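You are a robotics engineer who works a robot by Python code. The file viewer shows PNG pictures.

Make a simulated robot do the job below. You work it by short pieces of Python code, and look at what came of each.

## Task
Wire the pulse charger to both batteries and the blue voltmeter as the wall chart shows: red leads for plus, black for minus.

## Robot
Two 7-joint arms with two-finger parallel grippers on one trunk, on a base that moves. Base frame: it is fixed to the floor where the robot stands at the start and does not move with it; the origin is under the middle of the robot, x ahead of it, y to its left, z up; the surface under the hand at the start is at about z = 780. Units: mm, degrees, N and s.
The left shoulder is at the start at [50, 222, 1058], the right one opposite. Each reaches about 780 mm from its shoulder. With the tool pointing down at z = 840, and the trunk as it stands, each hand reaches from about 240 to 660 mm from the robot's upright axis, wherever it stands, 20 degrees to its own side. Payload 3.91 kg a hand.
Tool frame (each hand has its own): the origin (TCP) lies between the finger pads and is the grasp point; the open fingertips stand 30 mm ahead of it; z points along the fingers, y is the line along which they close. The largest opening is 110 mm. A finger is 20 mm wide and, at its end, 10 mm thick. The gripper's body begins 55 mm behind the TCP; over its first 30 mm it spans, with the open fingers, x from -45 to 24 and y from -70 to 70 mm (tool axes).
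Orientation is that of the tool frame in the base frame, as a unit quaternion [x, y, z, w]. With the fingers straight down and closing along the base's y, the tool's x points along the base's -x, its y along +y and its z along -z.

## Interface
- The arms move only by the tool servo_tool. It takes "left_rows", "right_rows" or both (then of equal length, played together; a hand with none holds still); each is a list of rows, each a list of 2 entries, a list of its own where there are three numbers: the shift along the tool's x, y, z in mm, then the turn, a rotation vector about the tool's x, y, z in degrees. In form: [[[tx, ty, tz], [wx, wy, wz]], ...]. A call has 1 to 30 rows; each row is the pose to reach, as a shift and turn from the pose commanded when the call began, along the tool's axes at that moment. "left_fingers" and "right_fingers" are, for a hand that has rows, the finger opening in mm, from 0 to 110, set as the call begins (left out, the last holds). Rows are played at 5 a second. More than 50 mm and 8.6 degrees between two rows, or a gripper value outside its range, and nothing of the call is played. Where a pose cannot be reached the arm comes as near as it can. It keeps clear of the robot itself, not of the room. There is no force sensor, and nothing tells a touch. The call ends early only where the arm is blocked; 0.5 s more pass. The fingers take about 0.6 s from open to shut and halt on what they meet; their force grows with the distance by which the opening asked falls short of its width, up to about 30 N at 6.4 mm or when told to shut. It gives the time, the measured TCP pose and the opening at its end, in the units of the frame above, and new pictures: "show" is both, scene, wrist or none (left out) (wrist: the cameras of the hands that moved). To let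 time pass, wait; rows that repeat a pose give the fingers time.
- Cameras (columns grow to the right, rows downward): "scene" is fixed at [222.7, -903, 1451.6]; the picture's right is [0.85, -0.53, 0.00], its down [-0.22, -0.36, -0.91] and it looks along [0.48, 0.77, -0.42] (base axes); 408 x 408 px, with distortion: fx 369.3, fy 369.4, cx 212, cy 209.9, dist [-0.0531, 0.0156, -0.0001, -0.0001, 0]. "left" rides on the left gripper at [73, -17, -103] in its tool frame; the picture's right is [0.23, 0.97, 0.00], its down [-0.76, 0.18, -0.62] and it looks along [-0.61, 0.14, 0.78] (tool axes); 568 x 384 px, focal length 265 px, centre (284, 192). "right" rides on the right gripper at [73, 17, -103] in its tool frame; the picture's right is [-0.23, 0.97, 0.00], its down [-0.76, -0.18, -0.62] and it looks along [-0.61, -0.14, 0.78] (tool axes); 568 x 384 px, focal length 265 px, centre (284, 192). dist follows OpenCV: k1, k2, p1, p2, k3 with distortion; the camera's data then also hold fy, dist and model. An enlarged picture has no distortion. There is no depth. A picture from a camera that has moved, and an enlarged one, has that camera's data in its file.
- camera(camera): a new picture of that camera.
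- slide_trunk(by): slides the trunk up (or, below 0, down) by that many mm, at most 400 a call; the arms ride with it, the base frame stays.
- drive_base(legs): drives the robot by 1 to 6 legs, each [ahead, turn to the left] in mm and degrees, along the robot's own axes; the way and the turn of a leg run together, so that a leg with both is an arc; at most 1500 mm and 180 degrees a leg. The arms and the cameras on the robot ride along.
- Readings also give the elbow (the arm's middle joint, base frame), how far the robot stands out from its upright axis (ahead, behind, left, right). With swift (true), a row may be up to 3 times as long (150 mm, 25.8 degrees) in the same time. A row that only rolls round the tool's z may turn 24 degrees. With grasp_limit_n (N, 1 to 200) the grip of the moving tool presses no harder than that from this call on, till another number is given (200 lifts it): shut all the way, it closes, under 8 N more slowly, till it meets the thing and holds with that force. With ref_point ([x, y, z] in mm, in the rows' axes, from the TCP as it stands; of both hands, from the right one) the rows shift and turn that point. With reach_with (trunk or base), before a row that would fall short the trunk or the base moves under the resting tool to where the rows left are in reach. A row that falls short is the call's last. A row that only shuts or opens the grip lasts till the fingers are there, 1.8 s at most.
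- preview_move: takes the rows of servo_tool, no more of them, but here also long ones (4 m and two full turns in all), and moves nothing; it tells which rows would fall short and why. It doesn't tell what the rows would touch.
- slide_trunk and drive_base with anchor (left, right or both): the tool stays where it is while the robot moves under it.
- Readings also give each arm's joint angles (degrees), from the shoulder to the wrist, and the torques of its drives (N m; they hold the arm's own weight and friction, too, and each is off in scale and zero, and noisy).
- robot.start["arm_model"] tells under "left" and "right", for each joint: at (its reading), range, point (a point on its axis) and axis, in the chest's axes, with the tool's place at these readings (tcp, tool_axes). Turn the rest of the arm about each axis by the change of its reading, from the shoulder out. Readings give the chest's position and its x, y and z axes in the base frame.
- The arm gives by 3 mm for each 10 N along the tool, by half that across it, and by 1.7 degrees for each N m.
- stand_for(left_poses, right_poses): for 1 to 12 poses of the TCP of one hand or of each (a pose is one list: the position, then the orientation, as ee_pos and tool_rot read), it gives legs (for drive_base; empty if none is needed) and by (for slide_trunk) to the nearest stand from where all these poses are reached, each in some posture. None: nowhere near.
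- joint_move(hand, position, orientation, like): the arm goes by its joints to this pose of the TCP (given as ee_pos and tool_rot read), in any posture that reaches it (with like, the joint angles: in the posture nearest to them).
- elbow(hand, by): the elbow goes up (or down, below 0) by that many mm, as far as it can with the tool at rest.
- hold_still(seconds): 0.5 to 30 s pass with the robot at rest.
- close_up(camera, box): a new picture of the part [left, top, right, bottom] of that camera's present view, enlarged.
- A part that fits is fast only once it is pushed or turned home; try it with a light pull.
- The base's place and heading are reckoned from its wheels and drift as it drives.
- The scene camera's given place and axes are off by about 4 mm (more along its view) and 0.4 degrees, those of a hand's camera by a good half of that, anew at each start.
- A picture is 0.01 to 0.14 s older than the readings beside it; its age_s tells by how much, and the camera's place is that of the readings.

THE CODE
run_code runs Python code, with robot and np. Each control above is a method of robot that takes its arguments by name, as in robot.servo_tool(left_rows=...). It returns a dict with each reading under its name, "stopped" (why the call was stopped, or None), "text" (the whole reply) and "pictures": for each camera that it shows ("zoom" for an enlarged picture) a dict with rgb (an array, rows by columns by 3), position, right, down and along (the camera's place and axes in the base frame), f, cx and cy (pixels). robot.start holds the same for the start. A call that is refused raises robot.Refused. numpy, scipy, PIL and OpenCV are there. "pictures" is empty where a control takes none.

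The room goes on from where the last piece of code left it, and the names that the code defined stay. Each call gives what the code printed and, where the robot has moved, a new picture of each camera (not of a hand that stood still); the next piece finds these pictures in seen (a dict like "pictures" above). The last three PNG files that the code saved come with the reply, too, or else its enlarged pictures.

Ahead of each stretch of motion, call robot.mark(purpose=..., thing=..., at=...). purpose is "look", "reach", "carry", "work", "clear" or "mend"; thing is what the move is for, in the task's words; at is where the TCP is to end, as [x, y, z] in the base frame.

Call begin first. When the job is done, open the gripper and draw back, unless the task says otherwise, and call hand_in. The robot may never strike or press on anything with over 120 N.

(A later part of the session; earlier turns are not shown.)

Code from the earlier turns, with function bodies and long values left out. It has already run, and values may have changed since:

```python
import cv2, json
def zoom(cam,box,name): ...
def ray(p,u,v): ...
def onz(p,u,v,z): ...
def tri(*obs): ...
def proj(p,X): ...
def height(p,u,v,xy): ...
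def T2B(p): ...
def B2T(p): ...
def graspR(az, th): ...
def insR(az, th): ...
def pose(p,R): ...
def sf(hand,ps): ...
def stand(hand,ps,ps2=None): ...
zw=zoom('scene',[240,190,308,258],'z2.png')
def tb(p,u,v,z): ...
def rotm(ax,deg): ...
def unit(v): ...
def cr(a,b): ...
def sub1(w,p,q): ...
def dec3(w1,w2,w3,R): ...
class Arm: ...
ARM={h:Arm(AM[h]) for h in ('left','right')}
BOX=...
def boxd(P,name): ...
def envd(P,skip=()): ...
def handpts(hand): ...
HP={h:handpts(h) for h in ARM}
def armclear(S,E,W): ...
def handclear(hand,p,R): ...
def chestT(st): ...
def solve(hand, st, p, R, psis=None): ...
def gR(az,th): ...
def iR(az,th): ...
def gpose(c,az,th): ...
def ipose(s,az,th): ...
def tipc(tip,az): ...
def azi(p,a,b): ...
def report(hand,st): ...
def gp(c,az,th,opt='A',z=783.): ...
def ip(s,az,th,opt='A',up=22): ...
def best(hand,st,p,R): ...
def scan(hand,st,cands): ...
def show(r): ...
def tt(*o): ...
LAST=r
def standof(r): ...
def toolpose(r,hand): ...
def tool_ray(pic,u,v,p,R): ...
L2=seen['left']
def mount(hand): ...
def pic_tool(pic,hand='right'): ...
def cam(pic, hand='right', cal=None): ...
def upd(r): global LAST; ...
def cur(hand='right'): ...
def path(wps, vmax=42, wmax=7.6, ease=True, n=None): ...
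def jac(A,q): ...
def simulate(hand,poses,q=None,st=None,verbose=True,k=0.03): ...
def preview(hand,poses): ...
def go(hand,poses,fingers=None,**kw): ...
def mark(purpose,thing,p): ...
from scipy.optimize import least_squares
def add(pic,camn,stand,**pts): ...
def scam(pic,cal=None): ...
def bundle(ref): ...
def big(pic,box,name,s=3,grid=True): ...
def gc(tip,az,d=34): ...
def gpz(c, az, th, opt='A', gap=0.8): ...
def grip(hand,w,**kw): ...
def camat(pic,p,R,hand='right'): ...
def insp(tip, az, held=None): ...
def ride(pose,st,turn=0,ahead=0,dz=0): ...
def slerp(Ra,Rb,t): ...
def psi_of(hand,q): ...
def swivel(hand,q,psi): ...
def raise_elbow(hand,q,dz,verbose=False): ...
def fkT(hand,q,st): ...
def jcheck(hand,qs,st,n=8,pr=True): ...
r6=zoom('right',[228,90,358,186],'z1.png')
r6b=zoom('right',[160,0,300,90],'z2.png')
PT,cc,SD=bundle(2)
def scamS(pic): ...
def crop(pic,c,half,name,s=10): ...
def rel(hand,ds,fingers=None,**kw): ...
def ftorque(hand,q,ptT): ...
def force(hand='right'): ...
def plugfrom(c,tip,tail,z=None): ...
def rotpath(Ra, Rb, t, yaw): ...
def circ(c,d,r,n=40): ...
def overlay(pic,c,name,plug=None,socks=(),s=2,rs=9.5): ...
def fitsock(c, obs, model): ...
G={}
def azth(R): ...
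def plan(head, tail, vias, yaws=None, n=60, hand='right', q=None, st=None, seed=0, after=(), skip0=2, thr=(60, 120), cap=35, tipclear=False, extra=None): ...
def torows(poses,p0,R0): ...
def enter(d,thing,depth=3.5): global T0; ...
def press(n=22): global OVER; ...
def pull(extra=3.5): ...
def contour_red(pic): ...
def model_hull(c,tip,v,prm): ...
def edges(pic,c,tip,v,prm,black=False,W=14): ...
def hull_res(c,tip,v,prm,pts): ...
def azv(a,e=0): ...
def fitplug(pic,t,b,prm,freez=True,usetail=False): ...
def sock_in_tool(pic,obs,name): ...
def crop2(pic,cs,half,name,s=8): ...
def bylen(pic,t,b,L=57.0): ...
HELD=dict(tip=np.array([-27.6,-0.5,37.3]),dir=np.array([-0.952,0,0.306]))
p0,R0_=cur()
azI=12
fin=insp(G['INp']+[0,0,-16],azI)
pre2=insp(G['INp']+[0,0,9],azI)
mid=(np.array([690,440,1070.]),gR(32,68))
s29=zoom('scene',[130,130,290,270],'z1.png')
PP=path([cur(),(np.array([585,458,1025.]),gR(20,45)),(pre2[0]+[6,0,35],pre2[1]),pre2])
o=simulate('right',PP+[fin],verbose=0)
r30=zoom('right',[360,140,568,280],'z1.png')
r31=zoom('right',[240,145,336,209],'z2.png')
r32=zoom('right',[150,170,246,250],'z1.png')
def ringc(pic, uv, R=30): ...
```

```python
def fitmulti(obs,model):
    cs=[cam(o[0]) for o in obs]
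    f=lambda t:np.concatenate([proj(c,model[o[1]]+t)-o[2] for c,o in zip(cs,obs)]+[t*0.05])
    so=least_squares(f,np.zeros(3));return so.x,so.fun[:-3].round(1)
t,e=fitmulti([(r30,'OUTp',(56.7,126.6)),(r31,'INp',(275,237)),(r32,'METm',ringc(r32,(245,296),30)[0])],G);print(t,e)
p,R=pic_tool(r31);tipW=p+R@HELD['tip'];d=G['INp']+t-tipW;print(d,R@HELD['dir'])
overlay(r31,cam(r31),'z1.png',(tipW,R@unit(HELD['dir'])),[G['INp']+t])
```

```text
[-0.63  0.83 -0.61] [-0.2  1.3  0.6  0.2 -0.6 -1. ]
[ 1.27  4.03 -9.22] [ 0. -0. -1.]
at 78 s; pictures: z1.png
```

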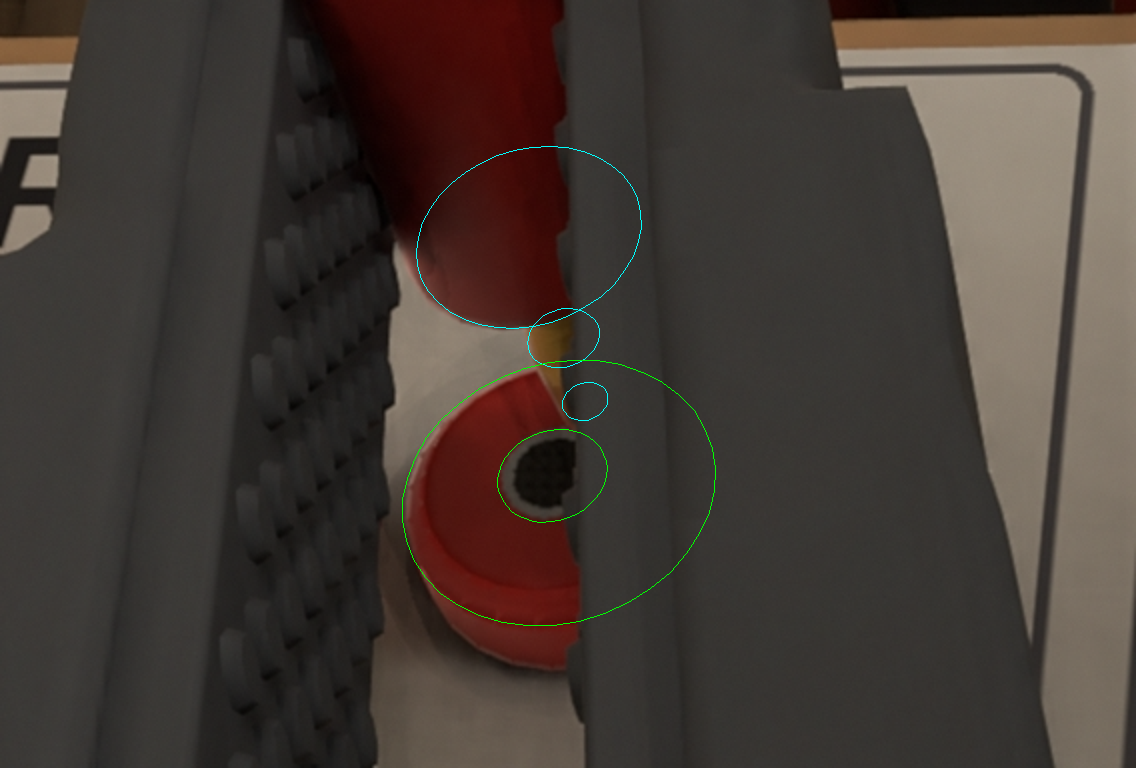

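```python
mark('carry','red lead',fin[0])
r=rel('right',[[d[0],d[1],-3.5],[d[0],d[1],d[2]+2.5]])
r30=zoom('right',[360,140,568,280],'z2.png');r31=zoom('right',[240,145,336,209],'z3.png');r32=zoom('right',[150,170,246,250],'z3.png')
def autopanel(items,t0=np.zeros(3)):
    obs=[]
    for pic,n in items:
        c=cam(pic);uv=proj(c,G[n]+t0);rad=3.0*c['f']/((G[n]-c['position'])@c['along']);cc_,ax=ringc(pic,uv,rad*1.7);print(n,uv.round(1),cc_.round(1),np.round(ax,1));obs.append((pic,n,cc_))
    return fitmulti(obs,G)
t,e=autopanel([(r30,'OUTp'),(r32,'METm')],t);print(t,e)
p,R=pic_tool(r31);tipW=p+R@HELD['tip'];d=G['INp']+t-tipW;print(d,LAST['right_joint angles'])
overlay(r31,cam(r31),'z1.png',(tipW,R@unit(HELD['dir'])),[G['INp']+t])
```

```text
t 79.0 stop None moved [ 1.9  5.5 -6.1] at [526.6 458.3 906.9] open 11.4 tq [9.63, -0.37, 4.6, -0.33, -0.36, 0.81, 0.05]
z2.png (384, 568, 3) {'position': array([ 570.6,  254.7, 1006.8]), 'right': array([-0.19, -0.96, -0.21]), 'down': array([-0.8 ,  0.28, -0.53]), 'along': array([ 0.57,  0.07, -0.82]), 'f': 724.7, 'cx': -207.5, 'cy': 142.8, 'age_s': 0.045}
z3.png (384, 568, 3) {'position': array([ 570.6,  254.7, 1006.8]), 'right': array([-0.19, -0.96, -0.21]), 'down': array([-0.8 ,  0.28, -0.53]), 'along': array([ 0.57,  0.07, -0.82]), 'f': 1570.2, 'cx': 260.3, 'cy': 280.8, 'age_s': 0.045}
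z3.png (384, 568, 3) {'position': array([ 570.6,  254.7, 1006.8]), 'right': array([-0.19, -0.96, -0.21]), 'down': array([-0.8 ,  0.28, -0.53]), 'along': array([ 0.57,  0.07, -0.82]), 'f': 1273.9, 'cx': 696.8, 'cy': 105.6, 'age_s': 0.045}
OUTp [ 86.7 115.4] [ 82.  115.5] [21.1 26.6]
METm [244.8 286.6] [242.4 287. ] [32.1 44.1]
[-0.36  1.68 -1.26] [ 0.2  0.7 -0.1 -0.4]
[-0.71 -0.64 -1.71] [83.7, 15.7, -128.2, 90.9, -136.9, 113.2, 149.7]
at 79 s; pictures: scene, right, z2.png, z3.png, z1.png
```

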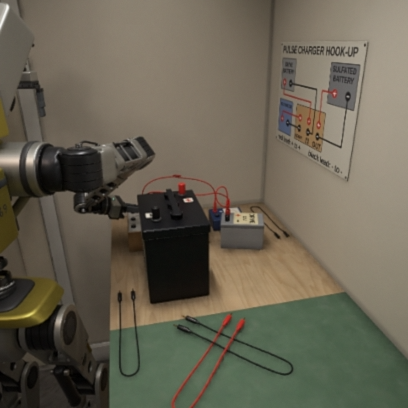

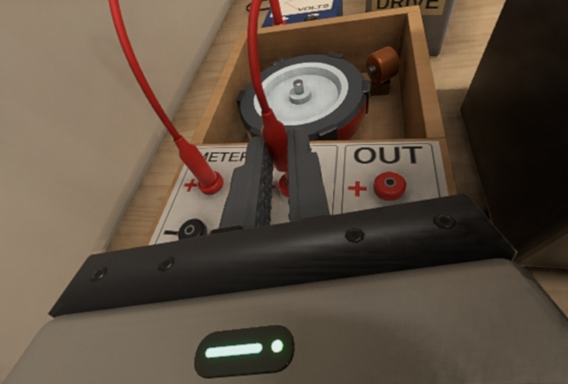

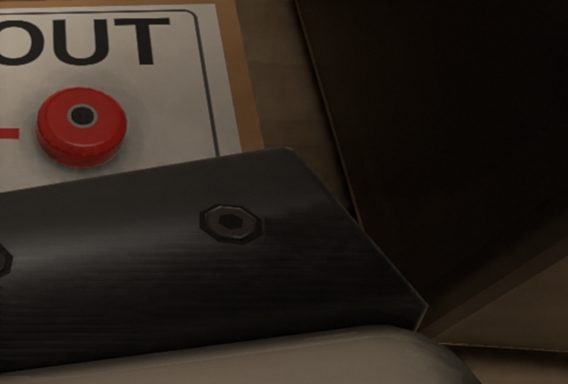

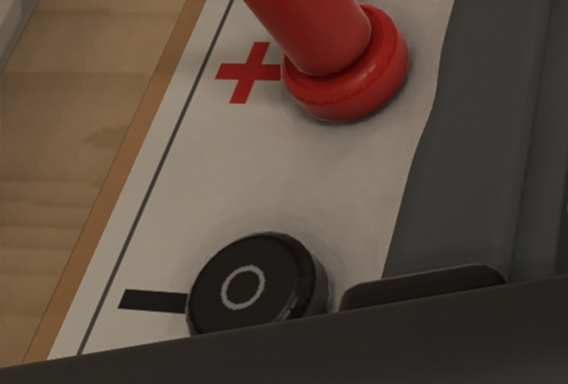

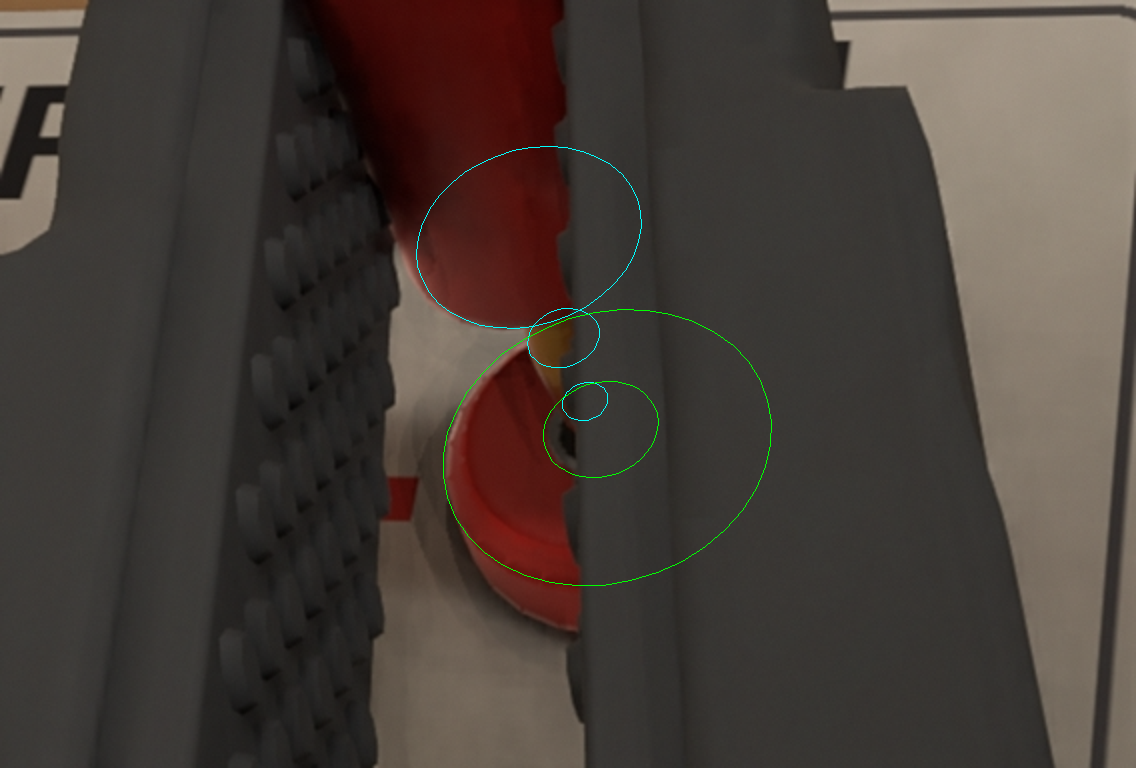

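```python
T0=np.array(LAST['right_joint torques']);mark('work','red lead',fin[0])
r=rel('right',[[d[0],d[1],-0.5],[d[0],d[1],d[2]-3.5]]);print(force())
r31=zoom('right',[240,135,336,199],'z3.png')
```

```text
t 79.8 stop None moved [ 0.2 -1.1 -4.9] at [526.8 457.2 902. ] open 11.4 tq [8.58, -1.46, 4.77, 0.11, -0.12, 0.5, 0.03]
2.3
z3.png (384, 568, 3) {'position': array([ 569.2,  252.7, 1001.7]), 'right': array([-0.19, -0.96, -0.21]), 'down': array([-0.8 ,  0.28, -0.54]), 'along': array([ 0.58,  0.07, -0.81]), 'f': 1570.2, 'cx': 260.3, 'cy': 339.9, 'age_s': 0.049}
at 80 s; pictures: scene, right, z3.png
```

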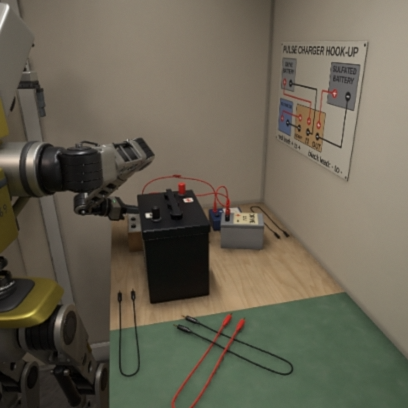

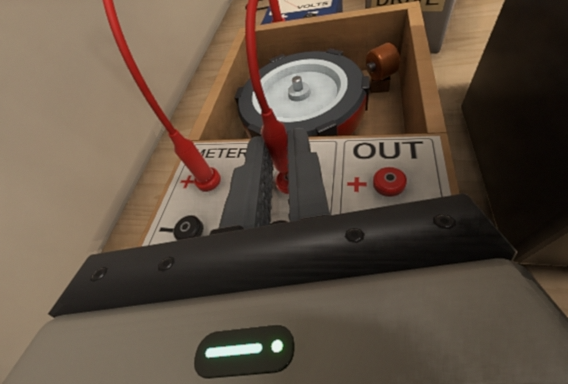

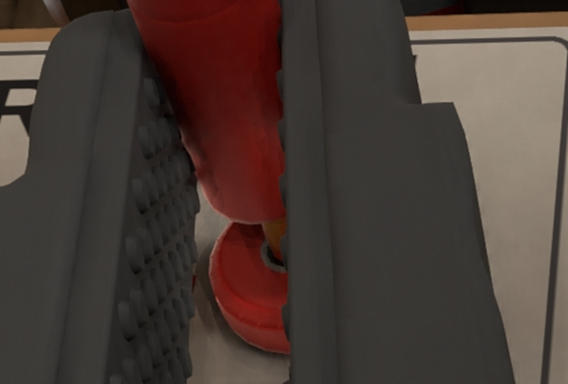

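```python
r=press(21)
r31=zoom('right',[240,125,336,189],'z1.png')
if force()>11 and OVER<11:
    r=pull(2.8)
    r31=zoom('right',[240,125,336,189],'z2.png')
s30=zoom('scene',[180,165,260,245],'z3.png')
```

```text
t 80.9 stop None moved [ -0.9   1.5 -13.4] at [525.8 458.7 888.6] open 11.4 tq [2.93, -1.31, 2.83, 0.45, 0.64, -2.58, 0.07]
F 15.5 over 7.600000000000023
z1.png (384, 568, 3) {'position': array([567.6, 253.1, 988.5]), 'right': array([-0.19, -0.96, -0.22]), 'down': array([-0.78,  0.28, -0.55]), 'along': array([ 0.59,  0.06, -0.8 ]), 'f': 1570.2, 'cx': 260.3, 'cy': 399.1, 'age_s': 0.031}
t 81.6 stop None moved [ 0.6 -1.7  0.9] at [526.4 457.  889.5] open 11.4 tq [11.12, -0.41, 5.87, -0.02, -0.37, 1.39, -0.08]
F -3.4
z2.png (384, 568, 3) {'position': array([570.3, 252.4, 990.1]), 'right': array([-0.19, -0.96, -0.21]), 'down': array([-0.8 ,  0.28, -0.53]), 'along': array([ 0.57,  0.07, -0.82]), 'f': 1570.2, 'cx': 260.3, 'cy': 399.1, 'age_s': 0.049}
z3.png (408, 408, 3) {'position': array([ 222.7, -903. , 1451.6]), 'right': array([ 0.85, -0.53,  0.  ]), 'down': array([-0.22, -0.36, -0.91]), 'along': array([ 0.48,  0.77, -0.42]), 'f': 1881.3, 'cx': 162.9, 'cy': 228.8, 'age_s': 0.034}
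at 82 s; pictures: scene, right, z1.png, z2.png, z3.png
```

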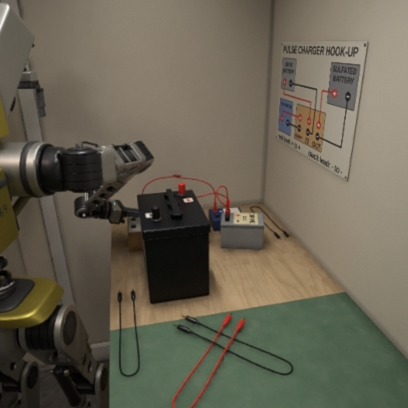

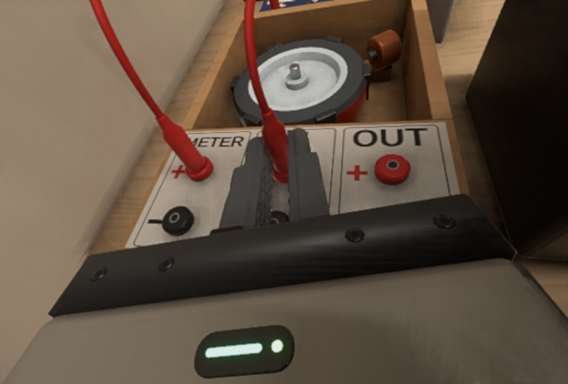

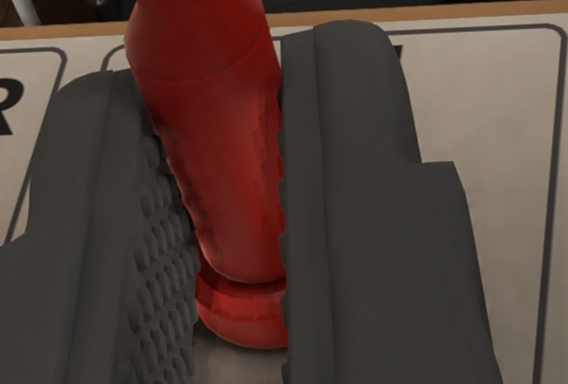

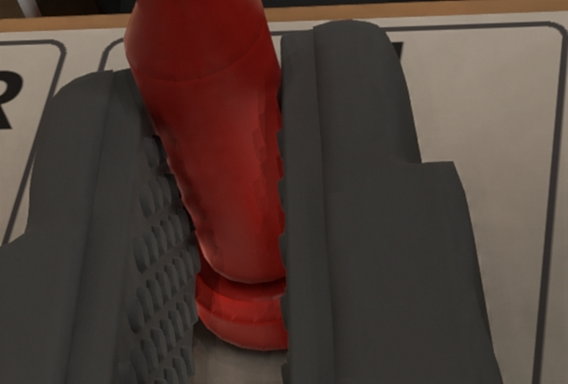

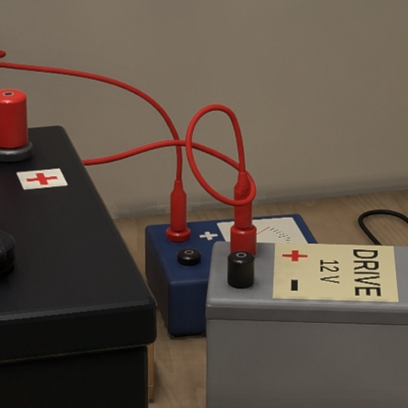

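```python
f6=dict(r6);f6.update(f=265.4,cx=284.,cy=192.);c6=cam(f6)
print('BC from wrist',[onz(c6,u,v,782.5).round() for u,v in[(168,104),(230,90),(300,70),(340,63),(351,68),(343,77),(300,86),(240,99),(182,114)]])
cs=scamS(zw);print('BC from scene',[onz(cs,u,v,782.5).round() for u,v in[(203,255),(150,200),(85,137),(63,107),(75,100),(105,102),(140,128),(200,195),(255,246)]])
print('walls',[onz(c6,u,v,780).round() for u,v in[(372,85),(412,0),(200,113)]],onz(cs,137,72,780).round(),onz(cs,0,90,780).round(),onz(cs,408,372,780).round())
cm=camat(f6,np.array([692.7,442.2,1070.6]),gR(32,68))
print('curl1',tri((cm,133,80),(scamS(s29),112,145)),tri((cm,178,237),(scamS(s29),36,178)))
for s_ in[(176,300,90,1194),(176,340,90,1194),(176,340,90,1140),(176,360,90,1194)]:
  for U in([1030,612],):
    t=str(s_)
    for azg,th in[(10,50),(25,45),(25,55),(25,65),(40,55),(40,65)]:
        s=solve('right',s_,*gpz(U,azg,th,'A'),psis=[-15,-30,-45]);t+=' | %d,%d:'%(azg,th)+(str((int(s[0][1]),round(s[0][2][3]),round(s[0][4]),round(s[0][5]))) if s else '-')
    print(t)
```

```text
BC from wrist [array([1037.,  366.,  782.]), array([1034.,  459.,  782.]), array([1019.,  559.,  782.]), array([1022.,  613.,  782.]), array([1041.,  631.,  782.]), array([1061.,  623.,  782.]), array([1062.,  558.,  782.]), array([1065.,  466.,  782.]), array([1075.,  369.,  782.])]
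BC from scene [array([1035.,  379.,  782.]), array([1032.,  461.,  782.]), array([1024.,  568.,  782.]), array([1026.,  622.,  782.]), array([1039.,  632.,  782.]), array([1060.,  623.,  782.]), array([1068.,  573.,  782.]), array([1067.,  460.,  782.]), array([1073.,  382.,  783.])]
walls [array([1112.,  679.,  780.]), array([939., 675., 780.]), array([1089.,  393.,  780.])] [1106.  676.  780.] [992. 669. 780.] [1097.  217.  780.]
curl1 (array([693.38, 590.37, 966.13]), array([7.06, 7.06])) (array([562.16, 522.58, 951.66]), array([0.88, 0.88]))
(176, 300, 90, 1194) | 10,50:- | 25,45:- | 25,55:- | 25,65:- | 40,55:- | 40,65:-
(176, 340, 90, 1194) | 10,50:- | 25,45:(-45, 27, -52, 2) | 25,55:- | 25,65:- | 40,55:- | 40,65:-
(176, 340, 90, 1140) | 10,50:(-45, 36, -65, 5) | 25,45:(-45, 44, -43, 2) | 25,55:(-45, 27, -49, 18) | 25,65:- | 40,55:(-45, 9, -42, 31) | 40,65:-
(176, 360, 90, 1194) | 10,50:(-45, 23, -70, 5) | 25,45:(-45, 32, -52, 2) | 25,55:- | 25,65:- | 40,55:- | 40,65:-
at 82 s; pictures: none, as the robot has not moved
```

```python
def curve3(cA,ptsA,cB,polyB):
    P=np.array(polyB,float);P=np.vstack([np.linspace(a,b,15) for a,b in zip(P,P[1:])]);out=[]
    for uv in ptsA:
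        b=min((tri((cA,*uv),(cB,*q)) for q in P),key=lambda x:x[1][0]);out.append(b[0])
        print(b[0].round(),b[1][0].round(1),end='; ')
    print();return np.array(out)
c29=scamS(s29)
_=curve3(c29,[(150,147),(185,156),(207,170),(216,195)],cm,[(110,86),(133,80),(160,62),(185,40),(215,0),(245,-25),(262,-15)])
_=curve3(c29,[(50,160),(80,149)],cm,[(178,237),(160,220),(150,180),(143,130),(133,80)])
# lead 2 lies close to the upright plane through its two plugs
def onplane(c,uv,A,B):
    o,d=ray(c,*uv);n=unit(cr(np.r_[B[:2]-A[:2],0],[0,0,1]));return o+d*((A-o)@n)/(d@n)
c30=scamS(s30)
print([onplane(c30,uv,PT['DRVp'],G['INp']).round() for uv in[(243,170),(225,107),(188,135),(215,195),(215,152),(180,143),(130,152),(85,161)]])
```

```text
[739. 551. 974.] 0.1; [789. 530. 963.] 0.1; [817. 528. 936.] 6.5; [829. 524. 894.] 7.7; 
[586. 537. 972.] 0.1; [633. 554. 979.] 0.5; 
[array([846., 376., 947.]), array([833., 379., 993.]), array([809., 387., 972.]), array([827., 381., 927.]), array([827., 381., 960.]), array([803., 388., 966.]), array([770., 398., 959.]), array([740., 407., 952.])]
at 82 s; pictures: none, as the robot has not moved
```

```python
for k in['arch1','plugD+','plugM+']: BOX.pop(k,None)
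BOX['lwall']=([-1000,675,0],[1300,900,2500],0);BOX['back']=([1098,-2000,0],[1300,900,2500],0)
def dens(P,step=10):
    P=np.array(P,float);return np.vstack([np.linspace(a,b,max(2,int(np.linalg.norm(a-b)/step))) for a,b in zip(P,P[1:])])
CAB={'1':dens([[554,525,870],[554,525,912],[562,523,952],[586,537,972],[633,554,979],[693,590,970],[700,625,970],[693,590,970],[739,551,974],[789,530,963],[820,525,930],[836,520,885],[836,520,840]]),
     '2':dens([[846,376,903],[846,376,950],[833,379,993],[809,387,972],[827,372,927],[855,372,930],[827,385,960],[770,398,959],[700,418,955],[600,450,965],[560,462,950],[552,463,910],[552,463,870]])}
from scipy.spatial import cKDTree
def settree():
    global TREE;TREE=cKDTree(np.vstack(list(CAB.values())))
settree()
def envd(P,skip=()):
    d=np.min([boxd(P,n) for n in BOX if n not in skip],axis=0)
    return np.minimum(d,TREE.query(P)[0]-4)
for s_ in[(176,220,90,1140),(176,300,90,1140),(176,340,90,1194),(176,340,90,1140)]:
  for U in([1033,470],[1029,520],[1025,560]):
    t=str(s_)+str(U)
    for azg,th in[(20,55),(35,50),(35,60),(50,55),(50,65),(-30,55)]:
        s=solve('right',s_,*gpz(U,azg,th,'A'),psis=[-15,-30,-45]);t+=' | %d,%d:'%(azg,th)+(str((round(s[0][2][3]),round(s[0][4]),round(s[0][5]))) if s else '-')
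    print(t)
```

```text
(176, 220, 90, 1140)[1033, 470] | 20,55:(32, -25, -2) | 35,50:(35, -26, -7) | 35,60:- | 50,55:- | 50,65:- | -30,55:-
(176, 220, 90, 1140)[1029, 520] | 20,55:(11, 8, 4) | 35,50:(26, -17, -7) | 35,60:- | 50,55:- | 50,65:- | -30,55:-
(176, 220, 90, 1140)[1025, 560] | 20,55:- | 35,50:- | 35,60:- | 50,55:- | 50,65:- | -30,55:-
(176, 300, 90, 1140)[1033, 470] | 20,55:(44, -7, -2) | 35,50:(44, -27, -7) | 35,60:(27, -7, 7) | 50,55:(15, -24, 0) | 50,65:- | -30,55:-
(176, 300, 90, 1140)[1029, 520] | 20,55:(41, 14, 4) | 35,50:(42, -10, -7) | 35,60:(22, 16, 7) | 50,55:(11, -13, 0) | 50,65:- | -30,55:-
(176, 300, 90, 1140)[1025, 560] | 20,55:(35, 34, 12) | 35,50:(39, 21, -2) | 35,60:- | 50,55:- | 50,65:- | -30,55:-
(176, 340, 90, 1194)[1033, 470] | 20,55:(33, -1, -2) | 35,50:(29, -29, -7) | 35,60:- | 50,55:- | 50,65:- | -30,55:-
(176, 340, 90, 1194)[1029, 520] | 20,55:(32, 35, 4) | 35,50:(30, 3, -7) | 35,60:- | 50,55:- | 50,65:- | -30,55:-
(176, 340, 90, 1194)[1025, 560] | 20,55:(27, 30, 12) | 35,50:(29, 36, -2) | 35,60:- | 50,55:- | 50,65:- | -30,55:-
(176, 340, 90, 1140)[1033, 470] | 20,55:(47, -1, -2) | 35,50:(45, -26, -7) | 35,60:(30, -3, 7) | 50,55:(17, -23, 0) | 50,65:- | -30,55:(29, 31, 0)
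(176, 340, 90, 1140)[1029, 520] | 20,55:(46, 34, 4) | 35,50:(46, 2, -7) | 35,60:(30, 26, 7) | 50,55:(22, -2, 0) | 50,65:- | -30,55:-
(176, 340, 90, 1140)[1025, 560] | 20,55:(43, 36, 12) | 35,50:(45, 18, -2) | 35,60:(27, 45, 9) | 50,55:(21, 24, 1) | 50,65:- | -30,55:-
at 82 s; pictures: none, as the robot has not moved
```

```python
print('vm',[onz(cam(r6b),u,v,831).round() for u,v in[(140,367),(543,295),(0,150),(557,10)]],'drv',onz(c6,146,158,880).round(),onz(c6,112,108,880).round())
BOX['vm']=([808,447,775],[940,548,831],-3)
def handwho(p,R):
    pts,rad=HP['right'];P=p+pts@R.T;w=[(round((boxd(P,n)-rad).min()),n,int((boxd(P,n)-rad).argmin())) for n in BOX];w.append((round((TREE.query(P)[0]-4-rad).min()),'cab',0));return sorted(w)[:2]
for U in([1027,540],[1024,570]):
  for azg,th in[(35,58),(42,58),(42,62),(50,60)]:
    gg=gpz(U,azg,th,'A');t=str(U)+str((azg,th))+str(handwho(*gg))
    for s_ in[(176,350,90,1140),(176,350,90,1110)]:
        s=solve('right',s_,*gg,psis=[-15,-30,-45,-60]);t+=' | '+(str(sorted({(int(x[1]),round(x[2][3]),round(x[4])) for x in s})[-2:]) if s else '-')
    print(t)
```

```text
vm [array([934., 442., 831.]), array([938., 545., 831.]), array([856., 449., 831.]), array([852., 550., 831.])] drv [965. 366. 880.] [850. 411. 880.]
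[1027, 540](35, 58)[(5, 'vm', 3), (34, 'back', 33)] | [(-45, 35, 22), (-30, 35, 30)] | [(-30, 41, 27), (-15, 41, 36)]
[1027, 540](42, 58)[(3, 'vm', 0), (32, 'back', 33)] | [(-30, 29, 23), (-15, 29, 29)] | [(-30, 36, 19), (-15, 36, 28)]
[1027, 540](42, 62)[(8, 'vm', 0), (23, 'back', 33)] | [(-30, 14, 31), (-15, 14, 33)] | [(-45, 27, 20), (-30, 27, 26)]
[1027, 540](50, 60)[(6, 'vm', 0), (26, 'back', 27)] | - | [(-30, 22, 15), (-15, 22, 20)]
[1024, 570](35, 58)[(12, 'vm', 3), (37, 'back', 33)] | [(-45, 33, 42), (-30, 33, 46)] | [(-30, 39, 46), (-15, 39, 46)]
[1024, 570](42, 58)[(4, 'vm', 3), (35, 'back', 33)] | [(-30, 27, 42), (-15, 27, 48)] | [(-30, 35, 39), (-15, 35, 47)]
[1024, 570](42, 62)[(11, 'vm', 3), (26, 'back', 33)] | - | [(-45, 25, 42), (-30, 25, 44)]
[1024, 570](50, 60)[(10, 'vm', 3), (29, 'back', 27)] | - | [(-30, 20, 37), (-15, 20, 41)]
at 82 s; pictures: none, as the robot has not moved
```

```python
p0,R0_=cur();back=p0-R0_[:,2]*42+[0,0,2]
gC=gpz([1024,572],35,59,'A',gap=0.5)
end=(np.array([760,150,1175.]),gR(20,59))
PP=path([(p0,R0_),(back,R0_),(np.array([495,425,1040.]),gR(22,42)),(np.array([600,300,1160.]),gR(25,60)),end])
o=simulate('right',PP,verbose=2);print(preview('right',PP))
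st=standof(LAST);B1,st2=ride(end,st,15.3,0,0);B1,st2=ride(B1,st2,0,284,0);print(B1[0],st2)
preC=(gC[0]+[-15,-10,130],gC[1])
P2=path([B1,(np.array([900,560,1080.]),gC[1]),preC]);o2=simulate('right',P2,q=o[-1][0],st=st2,verbose=2)
st3=(*st2[:3],1140);o3=simulate('right',path([(preC[0]+[0,0,-53],preC[1]),gC]),q=o2[-1][0],st=st3,verbose=1)
# left hand
pl,Rl=cur('left');c_,C_=chestT(st);tl=c_+C_@np.array([225,150,90]);PLf=path([(pl,Rl),(tl,Rl)],n=len(PP))
ol=simulate('left',PLf,verbose=6);print(preview('left',PLf),ARM['left'].fk(ol[-1][0])[2][3])
print('handle',[B2T(onz(L2,u,v,z)).round() for u,v in[(360,200),(440,187)] for z in(950,1050)])
```

```text
0 [498. 452. 897.] [  82.   11. -128.   90. -134.  115.  153.] err 2 1 arm 52 hand 28 lim 0 [ 521.  320. 1140.]
2 [489. 440. 957.] [  94.   19. -124.  107. -127.  112.  150.] err 0 0 arm 94 hand 60 lim 3 [ 556.  307. 1201.]
4 [ 495.  425. 1039.] [ 108.   32. -115.  121. -116.  106.  138.] err 0 0 arm 125 hand 74 lim 9 [ 608.  256. 1267.]
6 [ 522.  387. 1101.] [ 119.   46. -111.  128. -105.  105.  128.] err 0 0 arm 128 hand 109 lim 10 [ 649.  187. 1296.]
8 [ 573.  329. 1149.] [ 131.   66. -108.  133.  -96.  107.  110.] err 0 0 arm 125 hand 136 lim 8 [ 686.   88. 1280.]
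10 [ 625.  274. 1165.] [ 137.   83. -105.  134.  -95.  113.   94.] err 0 0 arm 118 hand 126 lim 2 [ 697.   15. 1231.]
12 [ 681.  220. 1172.] [ 136.   98.  -97.  133. -101.  115.   77.] err 15 4 arm 111 hand 130 lim 0 [ 687.  -39. 1177.]
14 [ 745.  163. 1175.] [ 125.  110.  -82.  127. -107.  115.   57.] err 7 2 arm 118 hand 148 lim 0 [ 662.  -90. 1150.]
15 [ 760.  150. 1175.] [ 121.  112.  -79.  124. -107.  115.   54.] err 1 0 arm 121 hand 152 lim 0 [ 655. -101. 1149.]
right hand would fall short: row 12, 13, 14, 15, 16 (row 12: joint 1, 6 at its end (1 is at the shoulder); short by 7.0 mm and 0.0 degrees; another posture of the arm reaches the last pose; with reach_with the robot looks for a place from which the rows are in reach)
[ 715.73  585.11 1175.  ] (np.float64(175.208200298432), np.float64(345.71286622137177), np.float64(90.0520103021964), np.float64(1194.2))
0 [ 739.  581. 1168.] [ 119.  114.  -78.  121. -109.  111.   49.] err 0 0 arm 35 hand 41 lim 4 [ 677.  302. 1148.]
2 [ 811.  569. 1138.] [ 114.  119.  -80.  110. -112.   99.   36.] err 0 0 arm 31 hand 53 lim 16 [ 667.  279. 1145.]
4 [ 875.  561. 1100.] [ 112.  120.  -86.   97. -114.   87.   27.] err 0 0 arm 32 hand 61 lim 27 [ 666.  275. 1146.]
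6 [ 929.  559. 1053.] [ 112.  117.  -94.   83. -112.   75.   20.] err 0 0 arm 35 hand 63 lim 30 [ 671.  286. 1149.]
8 [975. 558. 992.] [ 114.  113. -106.   67. -107.   61.   12.] err 0 0 arm 39 hand 64 lim 34 [ 680.  310. 1150.]
10 [1003.  558.  941.] [ 119.  106. -124.   52.  -95.   50.    4.] err 0 0 arm 54 hand 49 lim 23 [ 688.  342. 1152.]
0 [1008.  561.  866.] [ 122.  104. -134.   47.  -87.   45.    2.] err 0 0 arm 27 hand 45 lim 13 [ 690.  356. 1099.]
1 [1015.  566.  828.] [ 127.   97. -147.   39.  -60.   35.   -8.] err 81 14 arm 60 hand 24 lim 0 [ 694.  387. 1112.]
2 [1018.  568.  811.] [  72.   82. -147.   30.    1.   30.  -32.] err 4 1 arm 44 hand 15 lim 0 [ 690.  443. 1108.]
0 [ 206.  457. 1281.] [ 124.   22.  -83.   84.  121. -112.   70.] err 0 0 arm 170 hand 156 lim 3 [ -56.  418. 1355.]
6 [ 158.  399. 1282.] [ 133.   32.  -86.  100.  132. -108.   76.] err 0 0 arm 228 hand 214 lim 7 [-113.  391. 1373.]
12 [ 110.  342. 1284.] [ 140.   41.  -85.  113.  141. -107.   82.] err 0 0 arm 257 hand 271 lim 8 [-161.  363. 1375.]
15 [  90.  318. 1284.] [ 142.   45.  -83.  118.  145. -107.   84.] err 0 0 arm 268 hand 295 lim 8 [-179.  352. 1373.]
every row is in reach [186.55 417.8  179.03]
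handle [array([ 72., 729., 950.]), array([ 106.,  643., 1050.]), array([-73., 702., 950.]), array([  -2.,  623., 1050.])]
at 82 s; pictures: scene
```

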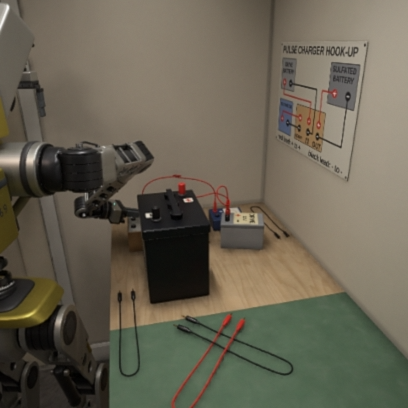

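```python
p0,R0_=cur();back=p0-R0_[:,2]*40+[0,4,0]
best_=None
for end in[(np.array([860,170,1140.]),gR(25,45)),(np.array([900,140,1120.]),gR(25,50))]:
    PP=plan([(p0,R0_),(back,R0_)],[end],[([490,420,980],[560,470,1060]),([600,330,1080],[760,440,1170])],yaws=[13],n=40,thr=(40,90))
    o=simulate('right',PP,verbose=0);print(preview('right',PP))
    # clearance during the drive
    w=[]
    for k in np.linspace(0,1,6):
        s_=(st[0],st[1],st[2]+15.3*k,st[3]);c_,C_=chestT(s_);pp_,RR,P=ARM['right'].fk(o[-1][0]);w.append(round(min(armclear(c_+C_@P[1],c_+C_@P[3],c_+C_@P[5]),handclear('right',c_+C_@pp_,C_@RR))))
    for k in np.linspace(0,1,9):
        s_=(st[0],st[1]+284*k,90,st[3]);c_,C_=chestT(s_);w.append(round(min(armclear(c_+C_@P[1],c_+C_@P[3],c_+C_@P[5]),handclear('right',c_+C_@pp_,C_@RR))))
    print(w,(c_+C_@pp_).round(),o[-1][0].round());best_=best_ or (PP,o[-1][0])
for x in solve('right',st2,*preC,psis=[-20,-35,-50]): print(x[1],x[2].round(),round(x[4]))
for x in solve('right',st3,*gC,psis=[-20,-35,-50]): print('g',x[1],x[2].round(),round(x[4]))
```

```text
56 {'N': 21, 'yaw': 13, 'arm': 80, 'hand': 62, 'tip': 40, 'lim': 0, 'err': np.float64(0.6), 'psi': -120, 'q': [127.0, 117.0, -95.0, 115.0, -125.0, 88.0, 38.0]}
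54 {'N': 23, 'yaw': 13, 'arm': 73, 'hand': 45, 'tip': 31, 'lim': 0, 'err': np.float64(0.4), 'psi': -119, 'q': [126.0, 117.0, -94.0, 115.0, -124.0, 88.0, 38.0]}
53 {'N': 18, 'yaw': 13, 'arm': 91, 'hand': 62, 'tip': 49, 'lim': 0, 'err': np.float64(0.8), 'psi': -120, 'q': [126.0, 117.0, -94.0, 115.0, -125.0, 88.0, 38.0]}
[([526.0, 457.0, 890.0], [12.0, 18.0]), ([489.0, 453.0, 902.0], [12.0, 18.0]), ([496.0, 438.0, 1022.0], [15.0, 51.0]), ([631.0, 434.0, 1095.0], [22.0, 40.0]), ([860.0, 170.0, 1140.0], [25.0, 45.0])]
every row is in reach
[118, 104, 90, 77, 66, 52, 53, 37, 34, 34, 35, 29, 10, 6, 6] [ 807.  630. 1140.] [ 127.  117.  -95.  115. -125.   88.   38.]
56 {'N': 23, 'yaw': 13, 'arm': 78, 'hand': 61, 'tip': 40, 'lim': 0, 'err': np.float64(0.5), 'psi': -119, 'q': [124.0, 118.0, -93.0, 103.0, -121.0, 85.0, 29.0]}
52 {'N': 27, 'yaw': 13, 'arm': 77, 'hand': 63, 'tip': 37, 'lim': 0, 'err': np.float64(0.4), 'psi': -121, 'q': [126.0, 118.0, -94.0, 103.0, -121.0, 86.0, 28.0]}
49 {'N': 20, 'yaw': 13, 'arm': 94, 'hand': 72, 'tip': 53, 'lim': 0, 'err': np.float64(0.9), 'psi': -120, 'q': [125.0, 118.0, -94.0, 103.0, -121.0, 85.0, 28.0]}
[([526.0, 457.0, 890.0], [12.0, 18.0]), ([489.0, 453.0, 902.0], [12.0, 18.0]), ([496.0, 438.0, 1022.0], [15.0, 51.0]), ([631.0, 434.0, 1095.0], [22.0, 43.0]), ([900.0, 140.0, 1120.0], [25.0, 50.0])]
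every row is in reach
[120, 108, 94, 81, 70, 58, 58, 42, 38, 38, 41, 37, 18, 12, 13] [ 854.  612. 1120.] [ 124.  118.  -93.  103. -121.   85.   29.]
-50 [ 48. 101. -89.  52. -55.  34.  -2.] 117
-35 [ 16. 102. -71.  52. -34.  29. -11.] 125
-20 [-10. 105. -59.  52.  -9.  26. -25.] 125
-35 [ 16. 102. -71.  52. 146. -29. 169.] 125
g -35 [ 39.  84. -95.  29. -25.  32. -23.] 44
g -50 [ 10.  82. -52.  29. -45.  34. -17.] 43
g -20 [  65.   82. -136.   29.   -5.   31.  -30.] 43
g -35 [ 39.  84. -95.  29. 155. -32. 157.] 44
g -50 [ 10.  82. -52.  29. 135. -34. 163.] 43
at 82 s; pictures: scene
```

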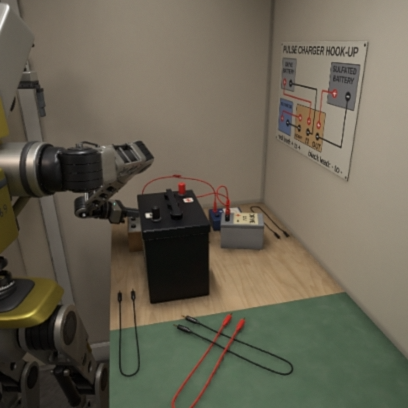

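```python
up1=(np.array([540,440,1085.]),gR(20,50))
PP=path([(p0,R0_),(back,R0_),(np.array([494,444,1000.]),gR(16,42)),up1]);o=simulate('right',PP,verbose=3);print(preview('right',PP));q1=o[-1][0]
end=(np.array([930,55,1130.]),gR(20,59))
for ps in(-25,-40):
    qe=[x[2] for x in solve('right',st,*end,psis=[ps]) if x[2][5]>0];qe=min(qe,key=lambda q:np.abs(q-q1).sum());print(ps,qe.round())
    JP,w=jcheck('right',[q1,qe],st,n=8)
    B1,st2=ride(end,st,15.3,0,0);B1,st2=ride(B1,st2,0,284,0);c_,C_=chestT(st2);P=ARM['right'].fk(qe)[2];print(B1[0],(c_+C_@P[3]).round())
    o2=simulate('right',path([B1,(preC[0]+[-30,-10,70],preC[1]),preC]),q=qe,st=st2,verbose=3)
    o3=simulate('right',path([(preC[0]+[0,0,-53],preC[1]),gC]),q=o2[-1][0],st=st3,verbose=1)
```

```text
0 [498. 455. 896.] [  81.   11. -128.   89. -135.  115.  152.] err 1 0 arm 51 hand 27 lim 0 [ 521.  320. 1139.]
3 [492. 446. 970.] [  96.   23. -119.  108. -124.  109.  146.] err 0 0 arm 106 hand 62 lim 6 [ 574.  295. 1212.]
6 [ 529.  441. 1069.] [ 111.   39. -111.  115. -111.  102.  127.] err 0 0 arm 124 hand 84 lim 13 [ 632.  225. 1275.]
7 [ 540.  440. 1085.] [ 114.   42. -111.  115. -109.  101.  123.] err 0 0 arm 125 hand 96 lim 14 [ 639.  211. 1281.]
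every row is in reach
-25 [ 13. 142. -70.  89. -24.  31.  -7.]
[ 559.  398. 1001.] [ 101.   55. -106.  112.  -99.   92.  107.] arm 99 hand 43 pin [-0.7 -0.4 -0.5]
[576. 348. 941.] [  88.   67. -101.  108.  -88.   84.   90.] arm 44 hand -9 pin [-0.9 -0.4 -0.2]
[604. 296. 903.] [ 76.  80. -96. 105. -77.  75.  74.] arm -10 hand -52 pin [-0.9 -0.4  0. ]
[650. 241. 887.] [ 63.  92. -90. 102. -67.  66.  58.] arm 7 hand -60 pin [-1.  -0.2  0.1]
[715. 181. 895.] [ 51. 105. -85.  98. -56.  57.  42.] arm 52 hand -19 pin [-1.  -0.1  0. ]
[793. 118. 936.] [ 38. 117. -80.  95. -45.  49.  25.] arm 111 hand 44 pin [-1.  -0.1 -0.2]
[ 869.   69. 1015.] [ 25. 129. -75.  92. -34.  40.   9.] arm 147 hand 118 pin [-0.9 -0.1 -0.5]
[ 930.   55. 1130.] [ 13. 142. -70.  89. -24.  31.  -7.] arm 147 hand 126 pin [-0.6 -0.2 -0.8]
[ 904.77  538.34 1130.  ] [ 596.  354. 1413.]
0 [ 917.  539. 1112.] [ 13. 138. -71.  86. -25.  30.  -7.] err 0 0 arm 144 hand 83 lim 9 [ 609.  357. 1401.]
3 [ 969.  547. 1020.] [ 11. 120. -71.  71. -26.  26. -10.] err 0 0 arm 136 hand 75 lim 27 [ 665.  377. 1325.]
6 [1003.  558.  941.] [ 10. 102. -68.  52. -29.  28. -14.] err 0 0 arm 125 hand 49 lim 45 [ 692.  396. 1241.]
0 [1008.  561.  866.] [  9.  98. -66.  47. -31.  29. -15.] err 0 0 arm 71 hand 45 lim 45 [ 695.  401. 1164.]
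1 [1015.  566.  828.] [ 11.  88. -61.  36. -37.  31. -16.] err 0 0 arm 51 hand 24 lim 34 [ 694.  410. 1116.]
2 [1018.  568.  811.] [ 14.  83. -59.  28. -41.  34. -18.] err 0 0 arm 43 hand 15 lim 26 [ 690.  419. 1090.]
-40 [ 25. 138. -67.  89. -47.  37.   8.]
[ 566.  410. 1016.] [ 103.   54. -105.  112. -102.   93.  108.] arm 102 hand 51 pin [-0.7 -0.3 -0.6]
[593. 371. 963.] [  92.   66. -100.  108.  -94.   85.   94.] arm 63 hand 10 pin [-0.9 -0.4 -0.3]
[631. 325. 926.] [ 81.  78. -95. 105. -86.  77.  80.] arm 18 hand -25 pin [-0.9 -0.3 -0.2]
[681. 271. 908.] [ 69.  90. -89. 102. -78.  69.  66.] arm 11 hand -41 pin [-1.  -0.3 -0.1]
[744. 209. 914.] [ 58. 102. -84.  98. -70.  61.  51.] arm 71 hand -6 pin [-1.  -0.2 -0.1]
[813. 143. 950.] [ 47. 114. -78.  95. -63.  53.  37.] arm 124 hand 55 pin [-0.9 -0.1 -0.3]
[ 879.   86. 1023.] [ 36. 126. -73.  92. -55.  45.  23.] arm 147 hand 123 pin [-0.8 -0.1 -0.5]
[ 930.   55. 1130.] [ 25. 138. -67.  89. -47.  37.   8.] arm 147 hand 126 pin [-0.6 -0.2 -0.8]
[ 904.77  538.34 1130.  ] [ 610.  314. 1387.]
0 [ 917.  539. 1112.] [ 25. 135. -68.  86. -48.  36.   8.] err 0 0 arm 144 hand 83 lim 12 [ 621.  318. 1375.]
3 [ 969.  547. 1020.] [ 27. 118. -74.  71. -49.  32.   3.] err 0 0 arm 136 hand 75 lim 29 [ 670.  346. 1304.]
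6 [1003.  558.  941.] [ 31. 101. -79.  52. -45.  31.  -6.] err 0 0 arm 122 hand 49 lim 46 [ 693.  380. 1229.]
0 [1008.  561.  866.] [ 32.  97. -81.  47. -43.  30.  -9.] err 0 0 arm 66 hand 45 lim 45 [ 695.  390. 1156.]
1 [1015.  566.  828.] [ 32.  89. -85.  36. -34.  31. -17.] err 0 0 arm 52 hand 24 lim 34 [ 694.  412. 1118.]
2 [1018.  568.  811.] [ 31.  84. -85.  28. -30.  32. -21.] err 0 0 arm 44 hand 15 lim 26 [ 691.  425. 1095.]
at 82 s; pictures: scene
```

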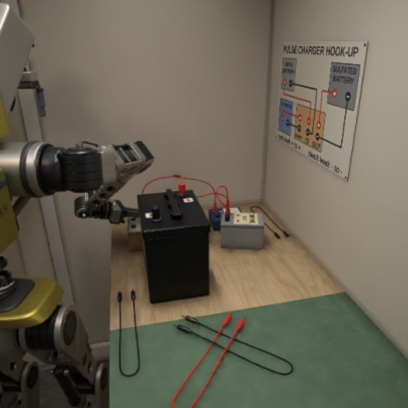

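```python
end=(np.array([940,60,1110.]),gR(20,56))
PP=plan([(p0,R0_),(back,R0_)],[end],[([490,425,990],[530,460,1050]),([600,330,1090],[760,440,1160])],yaws=[8],n=50,thr=(40,90))
o=simulate('right',PP,verbose=3);print(preview('right',PP))
for dz in(150,200):
    qe,dz_,ps=raise_elbow('right',o[-1][0],dz);print(qe.round(),dz_,ps)
    B1,st2=ride(end,st,15.3,0,0);B1,st2=ride(B1,st2,0,284,0);c_,C_=chestT(st2);P=ARM['right'].fk(qe)[2];print(B1[0],(c_+C_@P[3]).round())
    o2=simulate('right',path([B1,(preC[0]+[-30,-10,70],preC[1]),preC]),q=qe,st=st2,verbose=3)
    o3=simulate('right',path([(preC[0]+[0,0,-53],preC[1]),gC]),q=o2[-1][0],st=st3,verbose=1)
```

```text
53 {'N': 24, 'yaw': 8, 'arm': 88, 'hand': 67, 'tip': 37, 'lim': 0, 'err': np.float64(0.5), 'psi': -123, 'q': [121.0, 119.0, -87.0, 89.0, -118.0, 87.0, 18.0]}
50 {'N': 26, 'yaw': 8, 'arm': 76, 'hand': 58, 'tip': 33, 'lim': 0, 'err': np.float64(0.5), 'psi': -122, 'q': [120.0, 119.0, -86.0, 89.0, -118.0, 87.0, 18.0]}
50 {'N': 22, 'yaw': 8, 'arm': 91, 'hand': 64, 'tip': 50, 'lim': 0, 'err': np.float64(0.7), 'psi': -123, 'q': [122.0, 119.0, -87.0, 89.0, -119.0, 88.0, 17.0]}
[([526.0, 457.0, 890.0], [12.0, 18.0]), ([489.0, 453.0, 902.0], [12.0, 18.0]), ([523.0, 449.0, 1040.0], [16.0, 43.0]), ([746.0, 421.0, 1103.0], [18.0, 66.0]), ([940.0, 60.0, 1110.0], [20.0, 56.0])]
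0 [500. 455. 895.] [  81.   12. -128.   89. -135.  115.  152.] err 1 0 arm 49 hand 26 lim 0 [ 522.  319. 1138.]
3 [505. 451. 993.] [  99.   24. -119.  108. -123.  110.  144.] err 0 0 arm 112 hand 67 lim 5 [ 579.  290. 1228.]
6 [ 559.  445. 1062.] [ 111.   42. -114.  112. -113.  100.  125.] err 0 0 arm 122 hand 74 lim 15 [ 640.  215. 1271.]
9 [ 679.  433. 1094.] [ 117.   60. -113.  102. -108.   92.   96.] err 0 0 arm 117 hand 86 lim 23 [ 682.  132. 1261.]
12 [ 769.  411. 1104.] [ 117.   67. -110.   88. -104.   88.   75.] err 0 0 arm 114 hand 99 lim 27 [ 693.   98. 1248.]
15 [ 835.  352. 1107.] [ 119.   79. -109.   88. -110.   87.   63.] err 0 0 arm 111 hand 128 lim 28 [ 700.   43. 1225.]
18 [ 890.  255. 1109.] [ 122.   95. -104.   91. -116.   88.   48.] err 0 0 arm 112 hand 145 lim 27 [ 690.  -30. 1187.]
21 [ 929.  129. 1110.] [ 122.  112.  -93.   91. -119.   88.   28.] err 0 0 arm 119 hand 131 lim 27 [ 656.  -98. 1144.]
23 [ 940.   60. 1110.] [ 121.  119.  -87.   89. -118.   87.   18.] err 0 0 arm 124 hand 123 lim 28 [ 634. -125. 1130.]
every row is in reach
[ 60. 127. -70.  89. -86.  54.  25.] 152.08618853542615 -74.55881631426551
[ 913.1  545.8 1110. ] [ 647.  259. 1282.]
0 [ 926.  546. 1091.] [ 60. 124. -72.  86. -86.  53.  23.] err 0 0 arm 141 hand 78 lim 23 [ 654.  267. 1274.]
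3 [983. 550. 992.] [ 65. 110. -89.  65. -78.  43.  10.] err 0 0 arm 117 hand 70 lim 37 [ 684.  320. 1229.]
5 [1003.  558.  941.] [  69.  101. -101.   52.  -66.   37.    1.] err 0 0 arm 109 hand 49 lim 46 [ 693.  359. 1204.]
0 [1008.  561.  866.] [  70.   97. -108.   47.  -58.   34.   -4.] err 0 0 arm 60 hand 45 lim 39 [ 695.  376. 1141.]
1 [1015.  566.  828.] [  66.   88. -121.   36.  -30.   30.  -19.] err 0 0 arm 54 hand 24 lim 26 [ 694.  416. 1120.]
2 [1018.  568.  811.] [  56.   83. -121.   28.  -13.   31.  -27.] err 0 0 arm 43 hand 15 lim 26 [ 690.  435. 1101.]
[ 43. 131. -68.  89. -72.  43.  22.] 202.29226219246502 -57.88376825009339
[ 913.1  545.8 1110. ] [ 634.  279. 1332.]
0 [ 926.  546. 1091.] [ 43. 128. -70.  86. -72.  42.  20.] err 0 0 arm 141 hand 78 lim 19 [ 644.  286. 1320.]
3 [983. 550. 992.] [ 49. 111. -83.  65. -67.  38.   7.] err 0 0 arm 134 hand 70 lim 36 [ 683.  333. 1253.]
5 [1003.  558.  941.] [ 53. 101. -92.  52. -58.  34.  -1.] err 0 0 arm 116 hand 49 lim 46 [ 693.  367. 1215.]
0 [1008.  561.  866.] [ 54.  97. -97.  47. -52.  32.  -6.] err 0 0 arm 63 hand 45 lim 45 [ 695.  382. 1148.]
1 [1015.  566.  828.] [  52.   88. -106.   36.  -32.   31.  -18.] err 0 0 arm 53 hand 24 lim 34 [ 694.  414. 1119.]
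2 [1018.  568.  811.] [  46.   83. -106.   28.  -21.   32.  -24.] err 0 0 arm 44 hand 15 lim 26 [ 691.  431. 1099.]
at 82 s; pictures: scene
```

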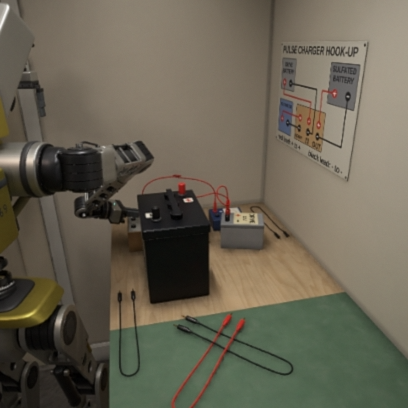

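```python
mark('clear','red lead',back)
r=grip('right',32)
pl,Rl=cur('left');c_,C_=chestT(standof(LAST));tl=c_+C_@np.array([230,130,90]);PLf=path([(pl,Rl),(tl,Rl)],n=len(PP))
mark('reach','black lead',gC[0])
p1,R1_=cur()
r=upd(robot.servo_tool(right_rows=torows(PP,p1,R1_),left_rows=torows(PLf,pl,Rl),right_fingers=46));show(r);print(cur()[0])
if not r['stopped']:
    r=upd(robot.elbow(hand='right',by=190));print(r['right_joint angles'],B2T(r['right_elbow']),r['stopped'],cur()[0],standof(LAST))
```

```text
open 32.5 [526.78 457.24 890.8 ] None
stopped None
clock 87.5
right_ee_pos [908.0, -249.4, 1109.8]
right_tool_rot [0.956, 0.008, 0.292, -0.003]
right_opening 45.4
right_joint angles [125.3, 118.8, -88.7, 89.6, -120.1, 89.2, 16.7]
right_elbow [563.7, -322.5, 1120.5]
left_ee_pos [207.2, 265.3, 1284.7]
robot x, y, heading [189.5, 3.3, 55.6]
chest position [185.1, 0.3, 1194.9]
stands out [293.0, 293.0, 463.0, 776.0]
[ 939.62   61.44 1109.8 ]
[53.1, 128.1, -68.5, 89.8, -81.7, 50.0, 24.9] [ 603.5  -141.41 1300.8 ] None [ 939.15   61.6  1110.  ] (np.float64(174.78282695924526), np.float64(60.629806202349975), np.float64(74.7520103021964), np.float64(1194.7))
at 90 s; pictures: scene, right, left
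```

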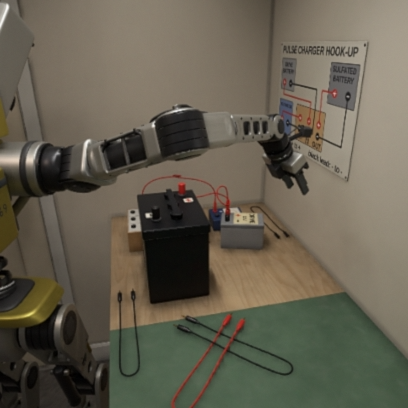

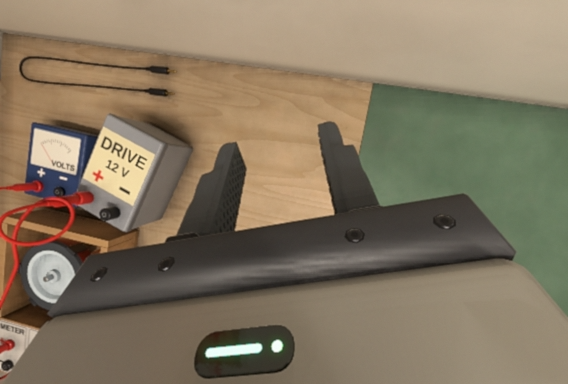

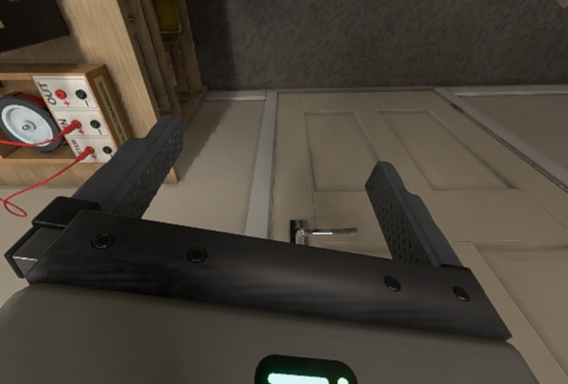

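```python
R40=seen['right'];r40=zoom('right',[0,40,180,160],'z2.png');r41=zoom('right',[0,140,150,250],'z3.png')
mark('reach','black lead',gC[0])
r=upd(robot.drive_base(legs=[[0,15.2],[282,0]]));show(r);print(standof(LAST),cur()[0],B2T(r['right_elbow']))
```

```text
z2.png (384, 568, 3) {'position': array([ 910. , -264.3, 1236.7]), 'right': array([-0.17, -0.98, -0.13]), 'down': array([-0.98,  0.16,  0.09]), 'along': array([-0.07,  0.14, -0.99]), 'f': 837.5, 'cx': 896.2, 'cy': 482.3, 'age_s': 0.05}
z3.png (384, 568, 3) {'position': array([ 910. , -264.3, 1236.7]), 'right': array([-0.17, -0.98, -0.13]), 'down': array([-0.98,  0.16,  0.09]), 'along': array([-0.07,  0.14, -0.99]), 'f': 926.5, 'cx': 991.4, 'cy': 181.5, 'age_s': 0.05}
stopped None
clock 93.1
right_ee_pos [1040.6, 209.6, 1109.3]
right_tool_rot [0.947, 0.132, 0.29, -0.04]
right_opening 45.4
right_joint angles [53.2, 128.0, -68.6, 89.7, -81.7, 50.0, 24.8]
right_elbow [695.9, 34.6, 1301.3]
left_ee_pos [232.0, 526.5, 1283.6]
robot x, y, heading [276.8, 268.1, 70.6]
chest position [279.0, 265.5, 1195.0]
stands out [293.0, 293.0, 463.0, 776.0]
(np.float64(176.76439431299897), np.float64(342.1777299929944), np.float64(89.66663959361051), np.float64(1195.0)) [ 914.73  538.56 1109.3 ] [ 646.27  260.41 1301.3 ]
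at 93 s; pictures: scene, right, left, z2.png, z3.png
```

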